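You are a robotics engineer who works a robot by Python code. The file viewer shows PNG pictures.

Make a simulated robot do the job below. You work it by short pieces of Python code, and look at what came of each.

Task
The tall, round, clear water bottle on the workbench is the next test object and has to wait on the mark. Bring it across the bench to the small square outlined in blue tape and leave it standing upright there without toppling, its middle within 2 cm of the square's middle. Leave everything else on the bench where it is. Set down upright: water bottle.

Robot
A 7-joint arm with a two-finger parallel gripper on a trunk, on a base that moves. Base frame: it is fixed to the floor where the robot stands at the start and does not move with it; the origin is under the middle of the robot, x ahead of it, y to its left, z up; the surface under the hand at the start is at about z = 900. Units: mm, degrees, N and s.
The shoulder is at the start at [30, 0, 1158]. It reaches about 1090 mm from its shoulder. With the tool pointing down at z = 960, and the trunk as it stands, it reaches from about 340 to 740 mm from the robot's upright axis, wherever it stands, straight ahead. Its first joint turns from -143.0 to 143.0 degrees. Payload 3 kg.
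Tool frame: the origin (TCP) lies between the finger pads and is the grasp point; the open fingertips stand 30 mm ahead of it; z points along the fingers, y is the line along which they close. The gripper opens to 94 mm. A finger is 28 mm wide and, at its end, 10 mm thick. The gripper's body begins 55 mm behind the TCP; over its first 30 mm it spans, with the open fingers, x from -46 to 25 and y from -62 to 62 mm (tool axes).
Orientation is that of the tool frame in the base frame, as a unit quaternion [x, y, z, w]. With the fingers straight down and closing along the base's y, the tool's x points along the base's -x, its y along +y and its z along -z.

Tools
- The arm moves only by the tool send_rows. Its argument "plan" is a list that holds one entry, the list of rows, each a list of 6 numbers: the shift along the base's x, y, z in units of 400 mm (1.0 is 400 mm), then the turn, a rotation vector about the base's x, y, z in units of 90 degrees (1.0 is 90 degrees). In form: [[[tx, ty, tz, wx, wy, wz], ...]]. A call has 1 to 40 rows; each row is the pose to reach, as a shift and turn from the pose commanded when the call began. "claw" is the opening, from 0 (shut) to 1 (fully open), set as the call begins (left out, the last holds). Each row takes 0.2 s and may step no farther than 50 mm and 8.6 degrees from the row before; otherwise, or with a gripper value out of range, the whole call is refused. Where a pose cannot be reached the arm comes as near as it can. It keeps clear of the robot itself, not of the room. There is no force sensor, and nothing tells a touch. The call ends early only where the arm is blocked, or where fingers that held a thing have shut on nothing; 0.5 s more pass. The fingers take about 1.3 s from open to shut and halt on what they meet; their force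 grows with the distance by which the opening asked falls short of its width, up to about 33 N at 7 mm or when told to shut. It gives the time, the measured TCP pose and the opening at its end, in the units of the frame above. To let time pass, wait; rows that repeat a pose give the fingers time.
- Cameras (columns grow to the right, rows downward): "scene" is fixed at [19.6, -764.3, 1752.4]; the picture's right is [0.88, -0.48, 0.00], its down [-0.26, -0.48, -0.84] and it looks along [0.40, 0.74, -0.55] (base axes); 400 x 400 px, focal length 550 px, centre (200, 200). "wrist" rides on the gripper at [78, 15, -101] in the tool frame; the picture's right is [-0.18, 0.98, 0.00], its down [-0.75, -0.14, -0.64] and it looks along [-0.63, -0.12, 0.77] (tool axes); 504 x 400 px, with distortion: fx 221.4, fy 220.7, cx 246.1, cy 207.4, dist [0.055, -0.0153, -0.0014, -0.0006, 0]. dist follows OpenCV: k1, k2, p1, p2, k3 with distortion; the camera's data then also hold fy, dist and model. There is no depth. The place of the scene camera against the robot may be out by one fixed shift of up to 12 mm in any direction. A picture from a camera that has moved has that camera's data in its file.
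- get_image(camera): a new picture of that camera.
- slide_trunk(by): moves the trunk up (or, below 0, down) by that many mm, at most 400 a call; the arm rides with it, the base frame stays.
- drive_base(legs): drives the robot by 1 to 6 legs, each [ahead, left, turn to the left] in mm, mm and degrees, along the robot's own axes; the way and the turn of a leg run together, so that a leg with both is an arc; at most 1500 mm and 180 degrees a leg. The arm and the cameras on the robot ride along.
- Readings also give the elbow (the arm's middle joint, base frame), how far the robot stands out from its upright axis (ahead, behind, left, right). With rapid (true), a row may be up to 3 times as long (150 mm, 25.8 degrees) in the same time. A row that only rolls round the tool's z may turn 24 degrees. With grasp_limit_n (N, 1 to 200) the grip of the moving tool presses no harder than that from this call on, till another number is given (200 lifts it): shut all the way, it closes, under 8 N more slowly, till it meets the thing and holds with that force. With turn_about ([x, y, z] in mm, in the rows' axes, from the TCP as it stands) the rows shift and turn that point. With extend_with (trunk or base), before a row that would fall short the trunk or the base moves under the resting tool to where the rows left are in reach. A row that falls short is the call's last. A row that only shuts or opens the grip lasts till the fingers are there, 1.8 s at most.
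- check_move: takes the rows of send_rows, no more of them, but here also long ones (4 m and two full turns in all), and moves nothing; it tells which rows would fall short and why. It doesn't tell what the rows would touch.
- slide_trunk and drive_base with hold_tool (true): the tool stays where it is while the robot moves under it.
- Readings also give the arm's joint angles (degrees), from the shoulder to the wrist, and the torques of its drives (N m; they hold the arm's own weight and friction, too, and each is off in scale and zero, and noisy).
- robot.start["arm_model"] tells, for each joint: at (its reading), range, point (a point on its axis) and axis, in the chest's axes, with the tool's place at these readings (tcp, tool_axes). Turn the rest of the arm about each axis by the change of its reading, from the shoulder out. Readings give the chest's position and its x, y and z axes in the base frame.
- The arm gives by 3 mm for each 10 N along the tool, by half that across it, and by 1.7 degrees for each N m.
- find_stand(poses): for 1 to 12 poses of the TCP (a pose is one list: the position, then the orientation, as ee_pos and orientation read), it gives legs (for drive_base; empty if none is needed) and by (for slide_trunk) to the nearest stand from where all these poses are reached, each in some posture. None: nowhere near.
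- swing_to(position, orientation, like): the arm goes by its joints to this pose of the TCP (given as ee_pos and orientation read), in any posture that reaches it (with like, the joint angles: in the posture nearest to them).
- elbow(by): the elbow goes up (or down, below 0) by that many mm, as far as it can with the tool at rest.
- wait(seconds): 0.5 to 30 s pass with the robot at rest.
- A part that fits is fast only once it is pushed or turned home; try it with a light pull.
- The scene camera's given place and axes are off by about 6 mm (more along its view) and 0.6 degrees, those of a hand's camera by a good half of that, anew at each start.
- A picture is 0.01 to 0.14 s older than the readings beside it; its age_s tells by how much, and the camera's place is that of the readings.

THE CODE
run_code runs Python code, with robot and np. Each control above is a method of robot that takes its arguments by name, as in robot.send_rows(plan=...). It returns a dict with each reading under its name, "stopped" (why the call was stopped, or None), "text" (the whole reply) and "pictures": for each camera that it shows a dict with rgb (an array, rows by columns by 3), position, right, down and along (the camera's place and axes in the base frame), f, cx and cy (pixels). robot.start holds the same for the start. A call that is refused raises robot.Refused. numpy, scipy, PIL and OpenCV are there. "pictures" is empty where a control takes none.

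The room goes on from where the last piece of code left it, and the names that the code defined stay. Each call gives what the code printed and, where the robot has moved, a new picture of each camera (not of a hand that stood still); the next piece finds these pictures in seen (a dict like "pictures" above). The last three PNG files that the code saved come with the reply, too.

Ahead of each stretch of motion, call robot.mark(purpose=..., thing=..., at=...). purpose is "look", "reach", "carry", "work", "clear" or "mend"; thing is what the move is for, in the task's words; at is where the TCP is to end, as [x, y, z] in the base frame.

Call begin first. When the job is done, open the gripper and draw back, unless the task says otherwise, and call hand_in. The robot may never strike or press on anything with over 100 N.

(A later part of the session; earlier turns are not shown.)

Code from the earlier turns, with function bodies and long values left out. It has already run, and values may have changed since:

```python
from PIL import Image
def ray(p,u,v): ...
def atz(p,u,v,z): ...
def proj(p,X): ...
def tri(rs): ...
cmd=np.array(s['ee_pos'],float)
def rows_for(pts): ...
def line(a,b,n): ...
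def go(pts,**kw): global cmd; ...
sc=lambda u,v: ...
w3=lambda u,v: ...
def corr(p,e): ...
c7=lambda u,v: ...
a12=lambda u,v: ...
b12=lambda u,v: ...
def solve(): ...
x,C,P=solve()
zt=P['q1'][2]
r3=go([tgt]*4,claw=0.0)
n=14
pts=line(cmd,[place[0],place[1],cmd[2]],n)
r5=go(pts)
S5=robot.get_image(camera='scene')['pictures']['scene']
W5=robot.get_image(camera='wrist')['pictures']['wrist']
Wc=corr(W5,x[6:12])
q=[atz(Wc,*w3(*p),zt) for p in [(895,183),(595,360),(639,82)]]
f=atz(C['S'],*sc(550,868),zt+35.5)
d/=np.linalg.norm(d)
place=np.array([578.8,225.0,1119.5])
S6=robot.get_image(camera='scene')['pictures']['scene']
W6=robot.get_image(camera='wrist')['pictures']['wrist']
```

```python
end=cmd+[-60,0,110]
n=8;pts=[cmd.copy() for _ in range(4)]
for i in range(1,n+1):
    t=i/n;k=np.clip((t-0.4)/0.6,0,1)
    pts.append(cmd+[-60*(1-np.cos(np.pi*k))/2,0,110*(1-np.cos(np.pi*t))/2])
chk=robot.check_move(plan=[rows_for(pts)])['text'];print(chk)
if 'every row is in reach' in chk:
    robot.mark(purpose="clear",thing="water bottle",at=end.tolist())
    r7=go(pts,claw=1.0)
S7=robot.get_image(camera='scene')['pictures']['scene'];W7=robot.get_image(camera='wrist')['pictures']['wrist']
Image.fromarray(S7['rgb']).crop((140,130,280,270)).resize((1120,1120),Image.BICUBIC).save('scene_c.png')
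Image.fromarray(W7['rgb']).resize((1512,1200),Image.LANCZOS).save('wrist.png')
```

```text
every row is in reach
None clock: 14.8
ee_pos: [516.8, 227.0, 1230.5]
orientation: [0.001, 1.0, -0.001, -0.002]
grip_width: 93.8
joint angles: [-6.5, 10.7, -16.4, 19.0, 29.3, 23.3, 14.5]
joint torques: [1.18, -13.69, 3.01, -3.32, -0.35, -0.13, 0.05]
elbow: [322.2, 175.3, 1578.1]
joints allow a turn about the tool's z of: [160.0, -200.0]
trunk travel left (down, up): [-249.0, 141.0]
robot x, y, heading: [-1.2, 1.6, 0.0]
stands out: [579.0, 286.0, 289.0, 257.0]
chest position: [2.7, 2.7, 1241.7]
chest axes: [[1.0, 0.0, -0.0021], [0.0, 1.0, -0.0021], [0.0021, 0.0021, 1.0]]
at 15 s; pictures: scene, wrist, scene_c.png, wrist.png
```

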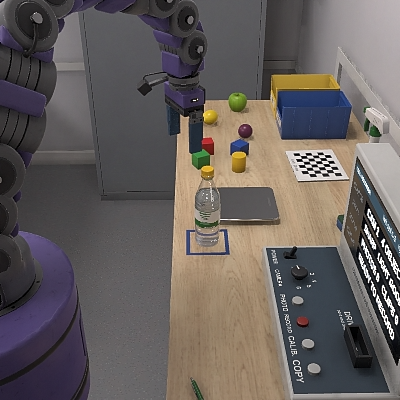

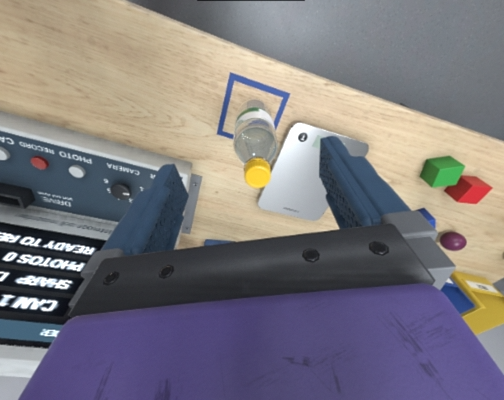

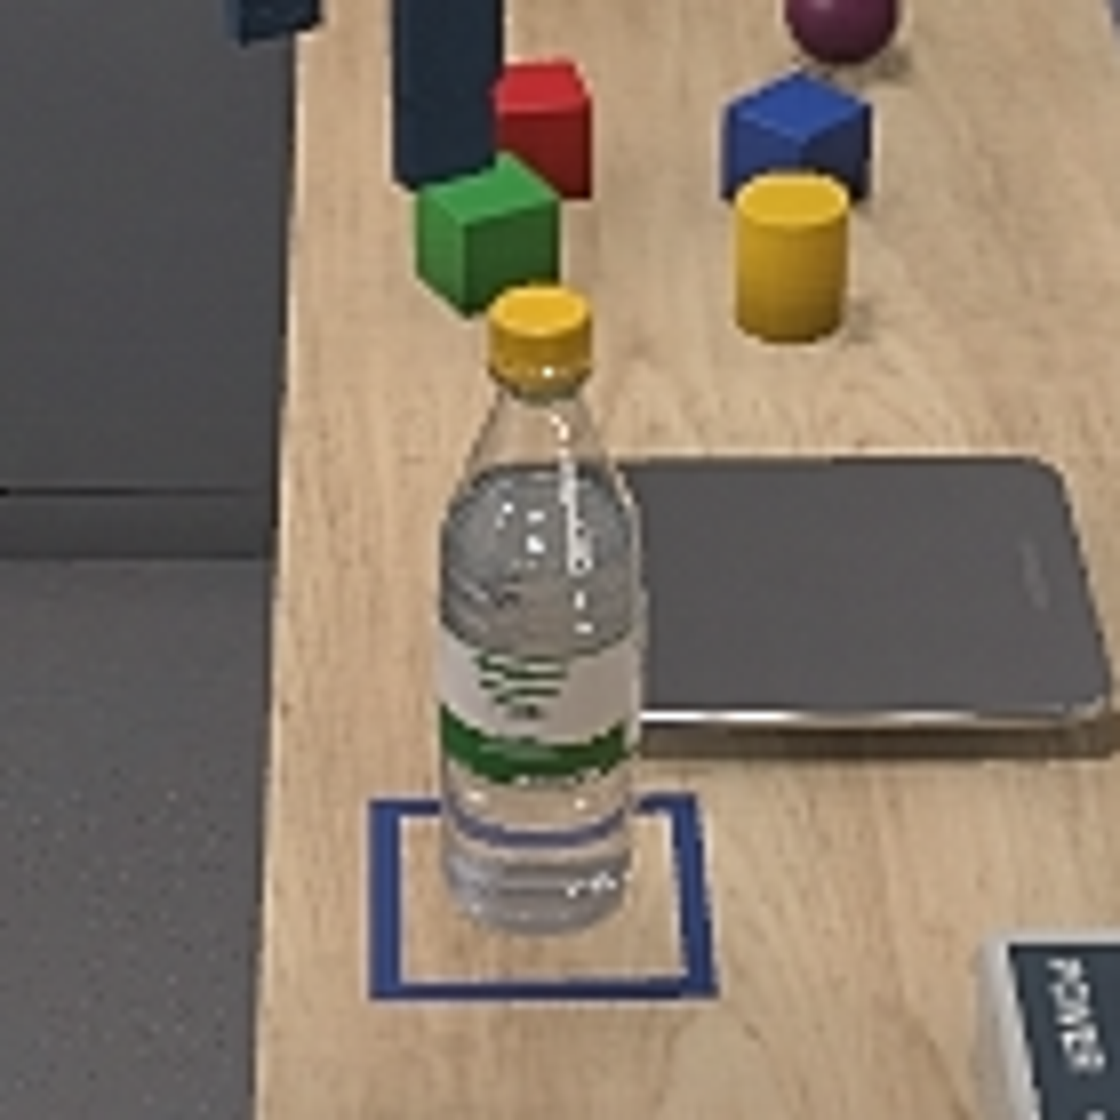

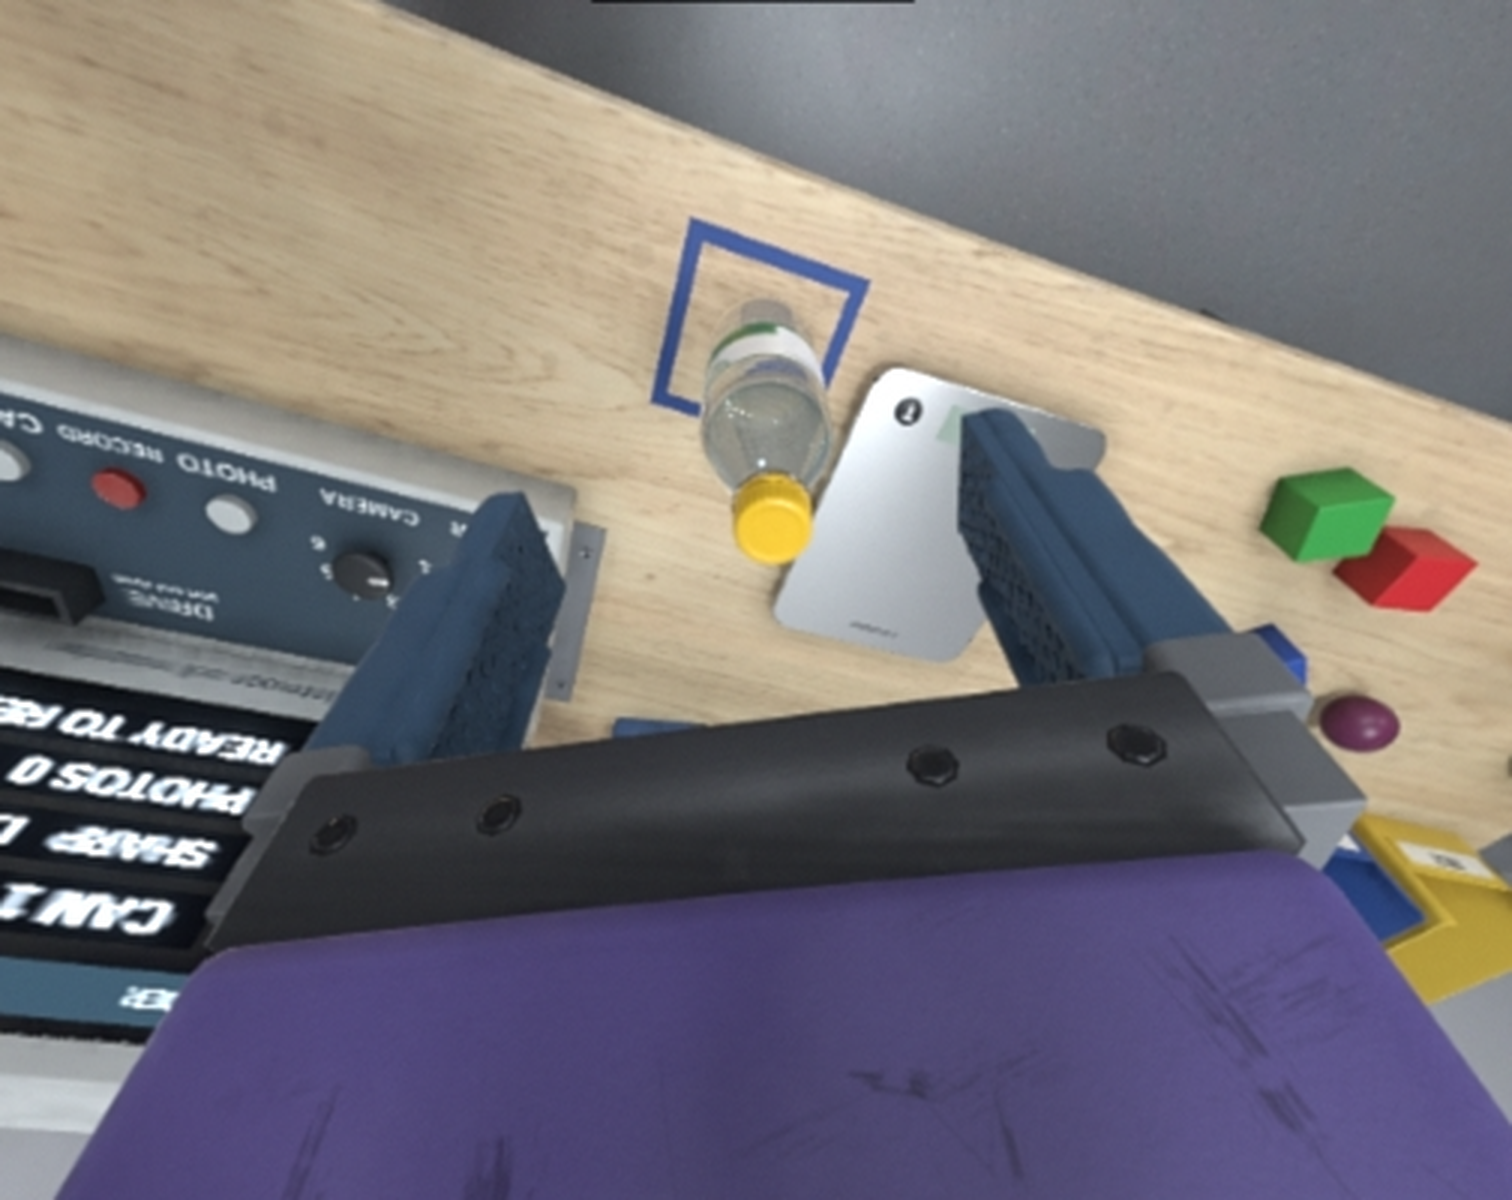

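```python
Wc=corr(W7,x[6:12])
cap,e=tri([ray(C['S'],140+541/8,130+308/8),ray(Wc,*w3(773,530))])
mid=(atz(Wc,*w3(871,281),zt)+atz(Wc,*w3(651,401),zt))/2
f=atz(C['S'],140+538/8,130+937/8,zt);d=f[:2]-C['S']['position'][:2];d/=np.linalg.norm(d)
print('cap',cap,e,'square',mid,'offset',np.linalg.norm(cap[:2]-mid[:2]),'base',f[:2]+24*d,np.linalg.norm(f[:2]+24*d-mid[:2]))
```

```text
cap [ 577.   228.1 1114. ] [0.13314962496293442, 0.1331496249629807] square [577.9 225.1 894.7] offset 3.16477956085127 base [577.7 228.7] 3.570393802464873
at 15 s; pictures: none, as the robot has not moved
```

Request:
hand_in()

```text
Handed in.
```

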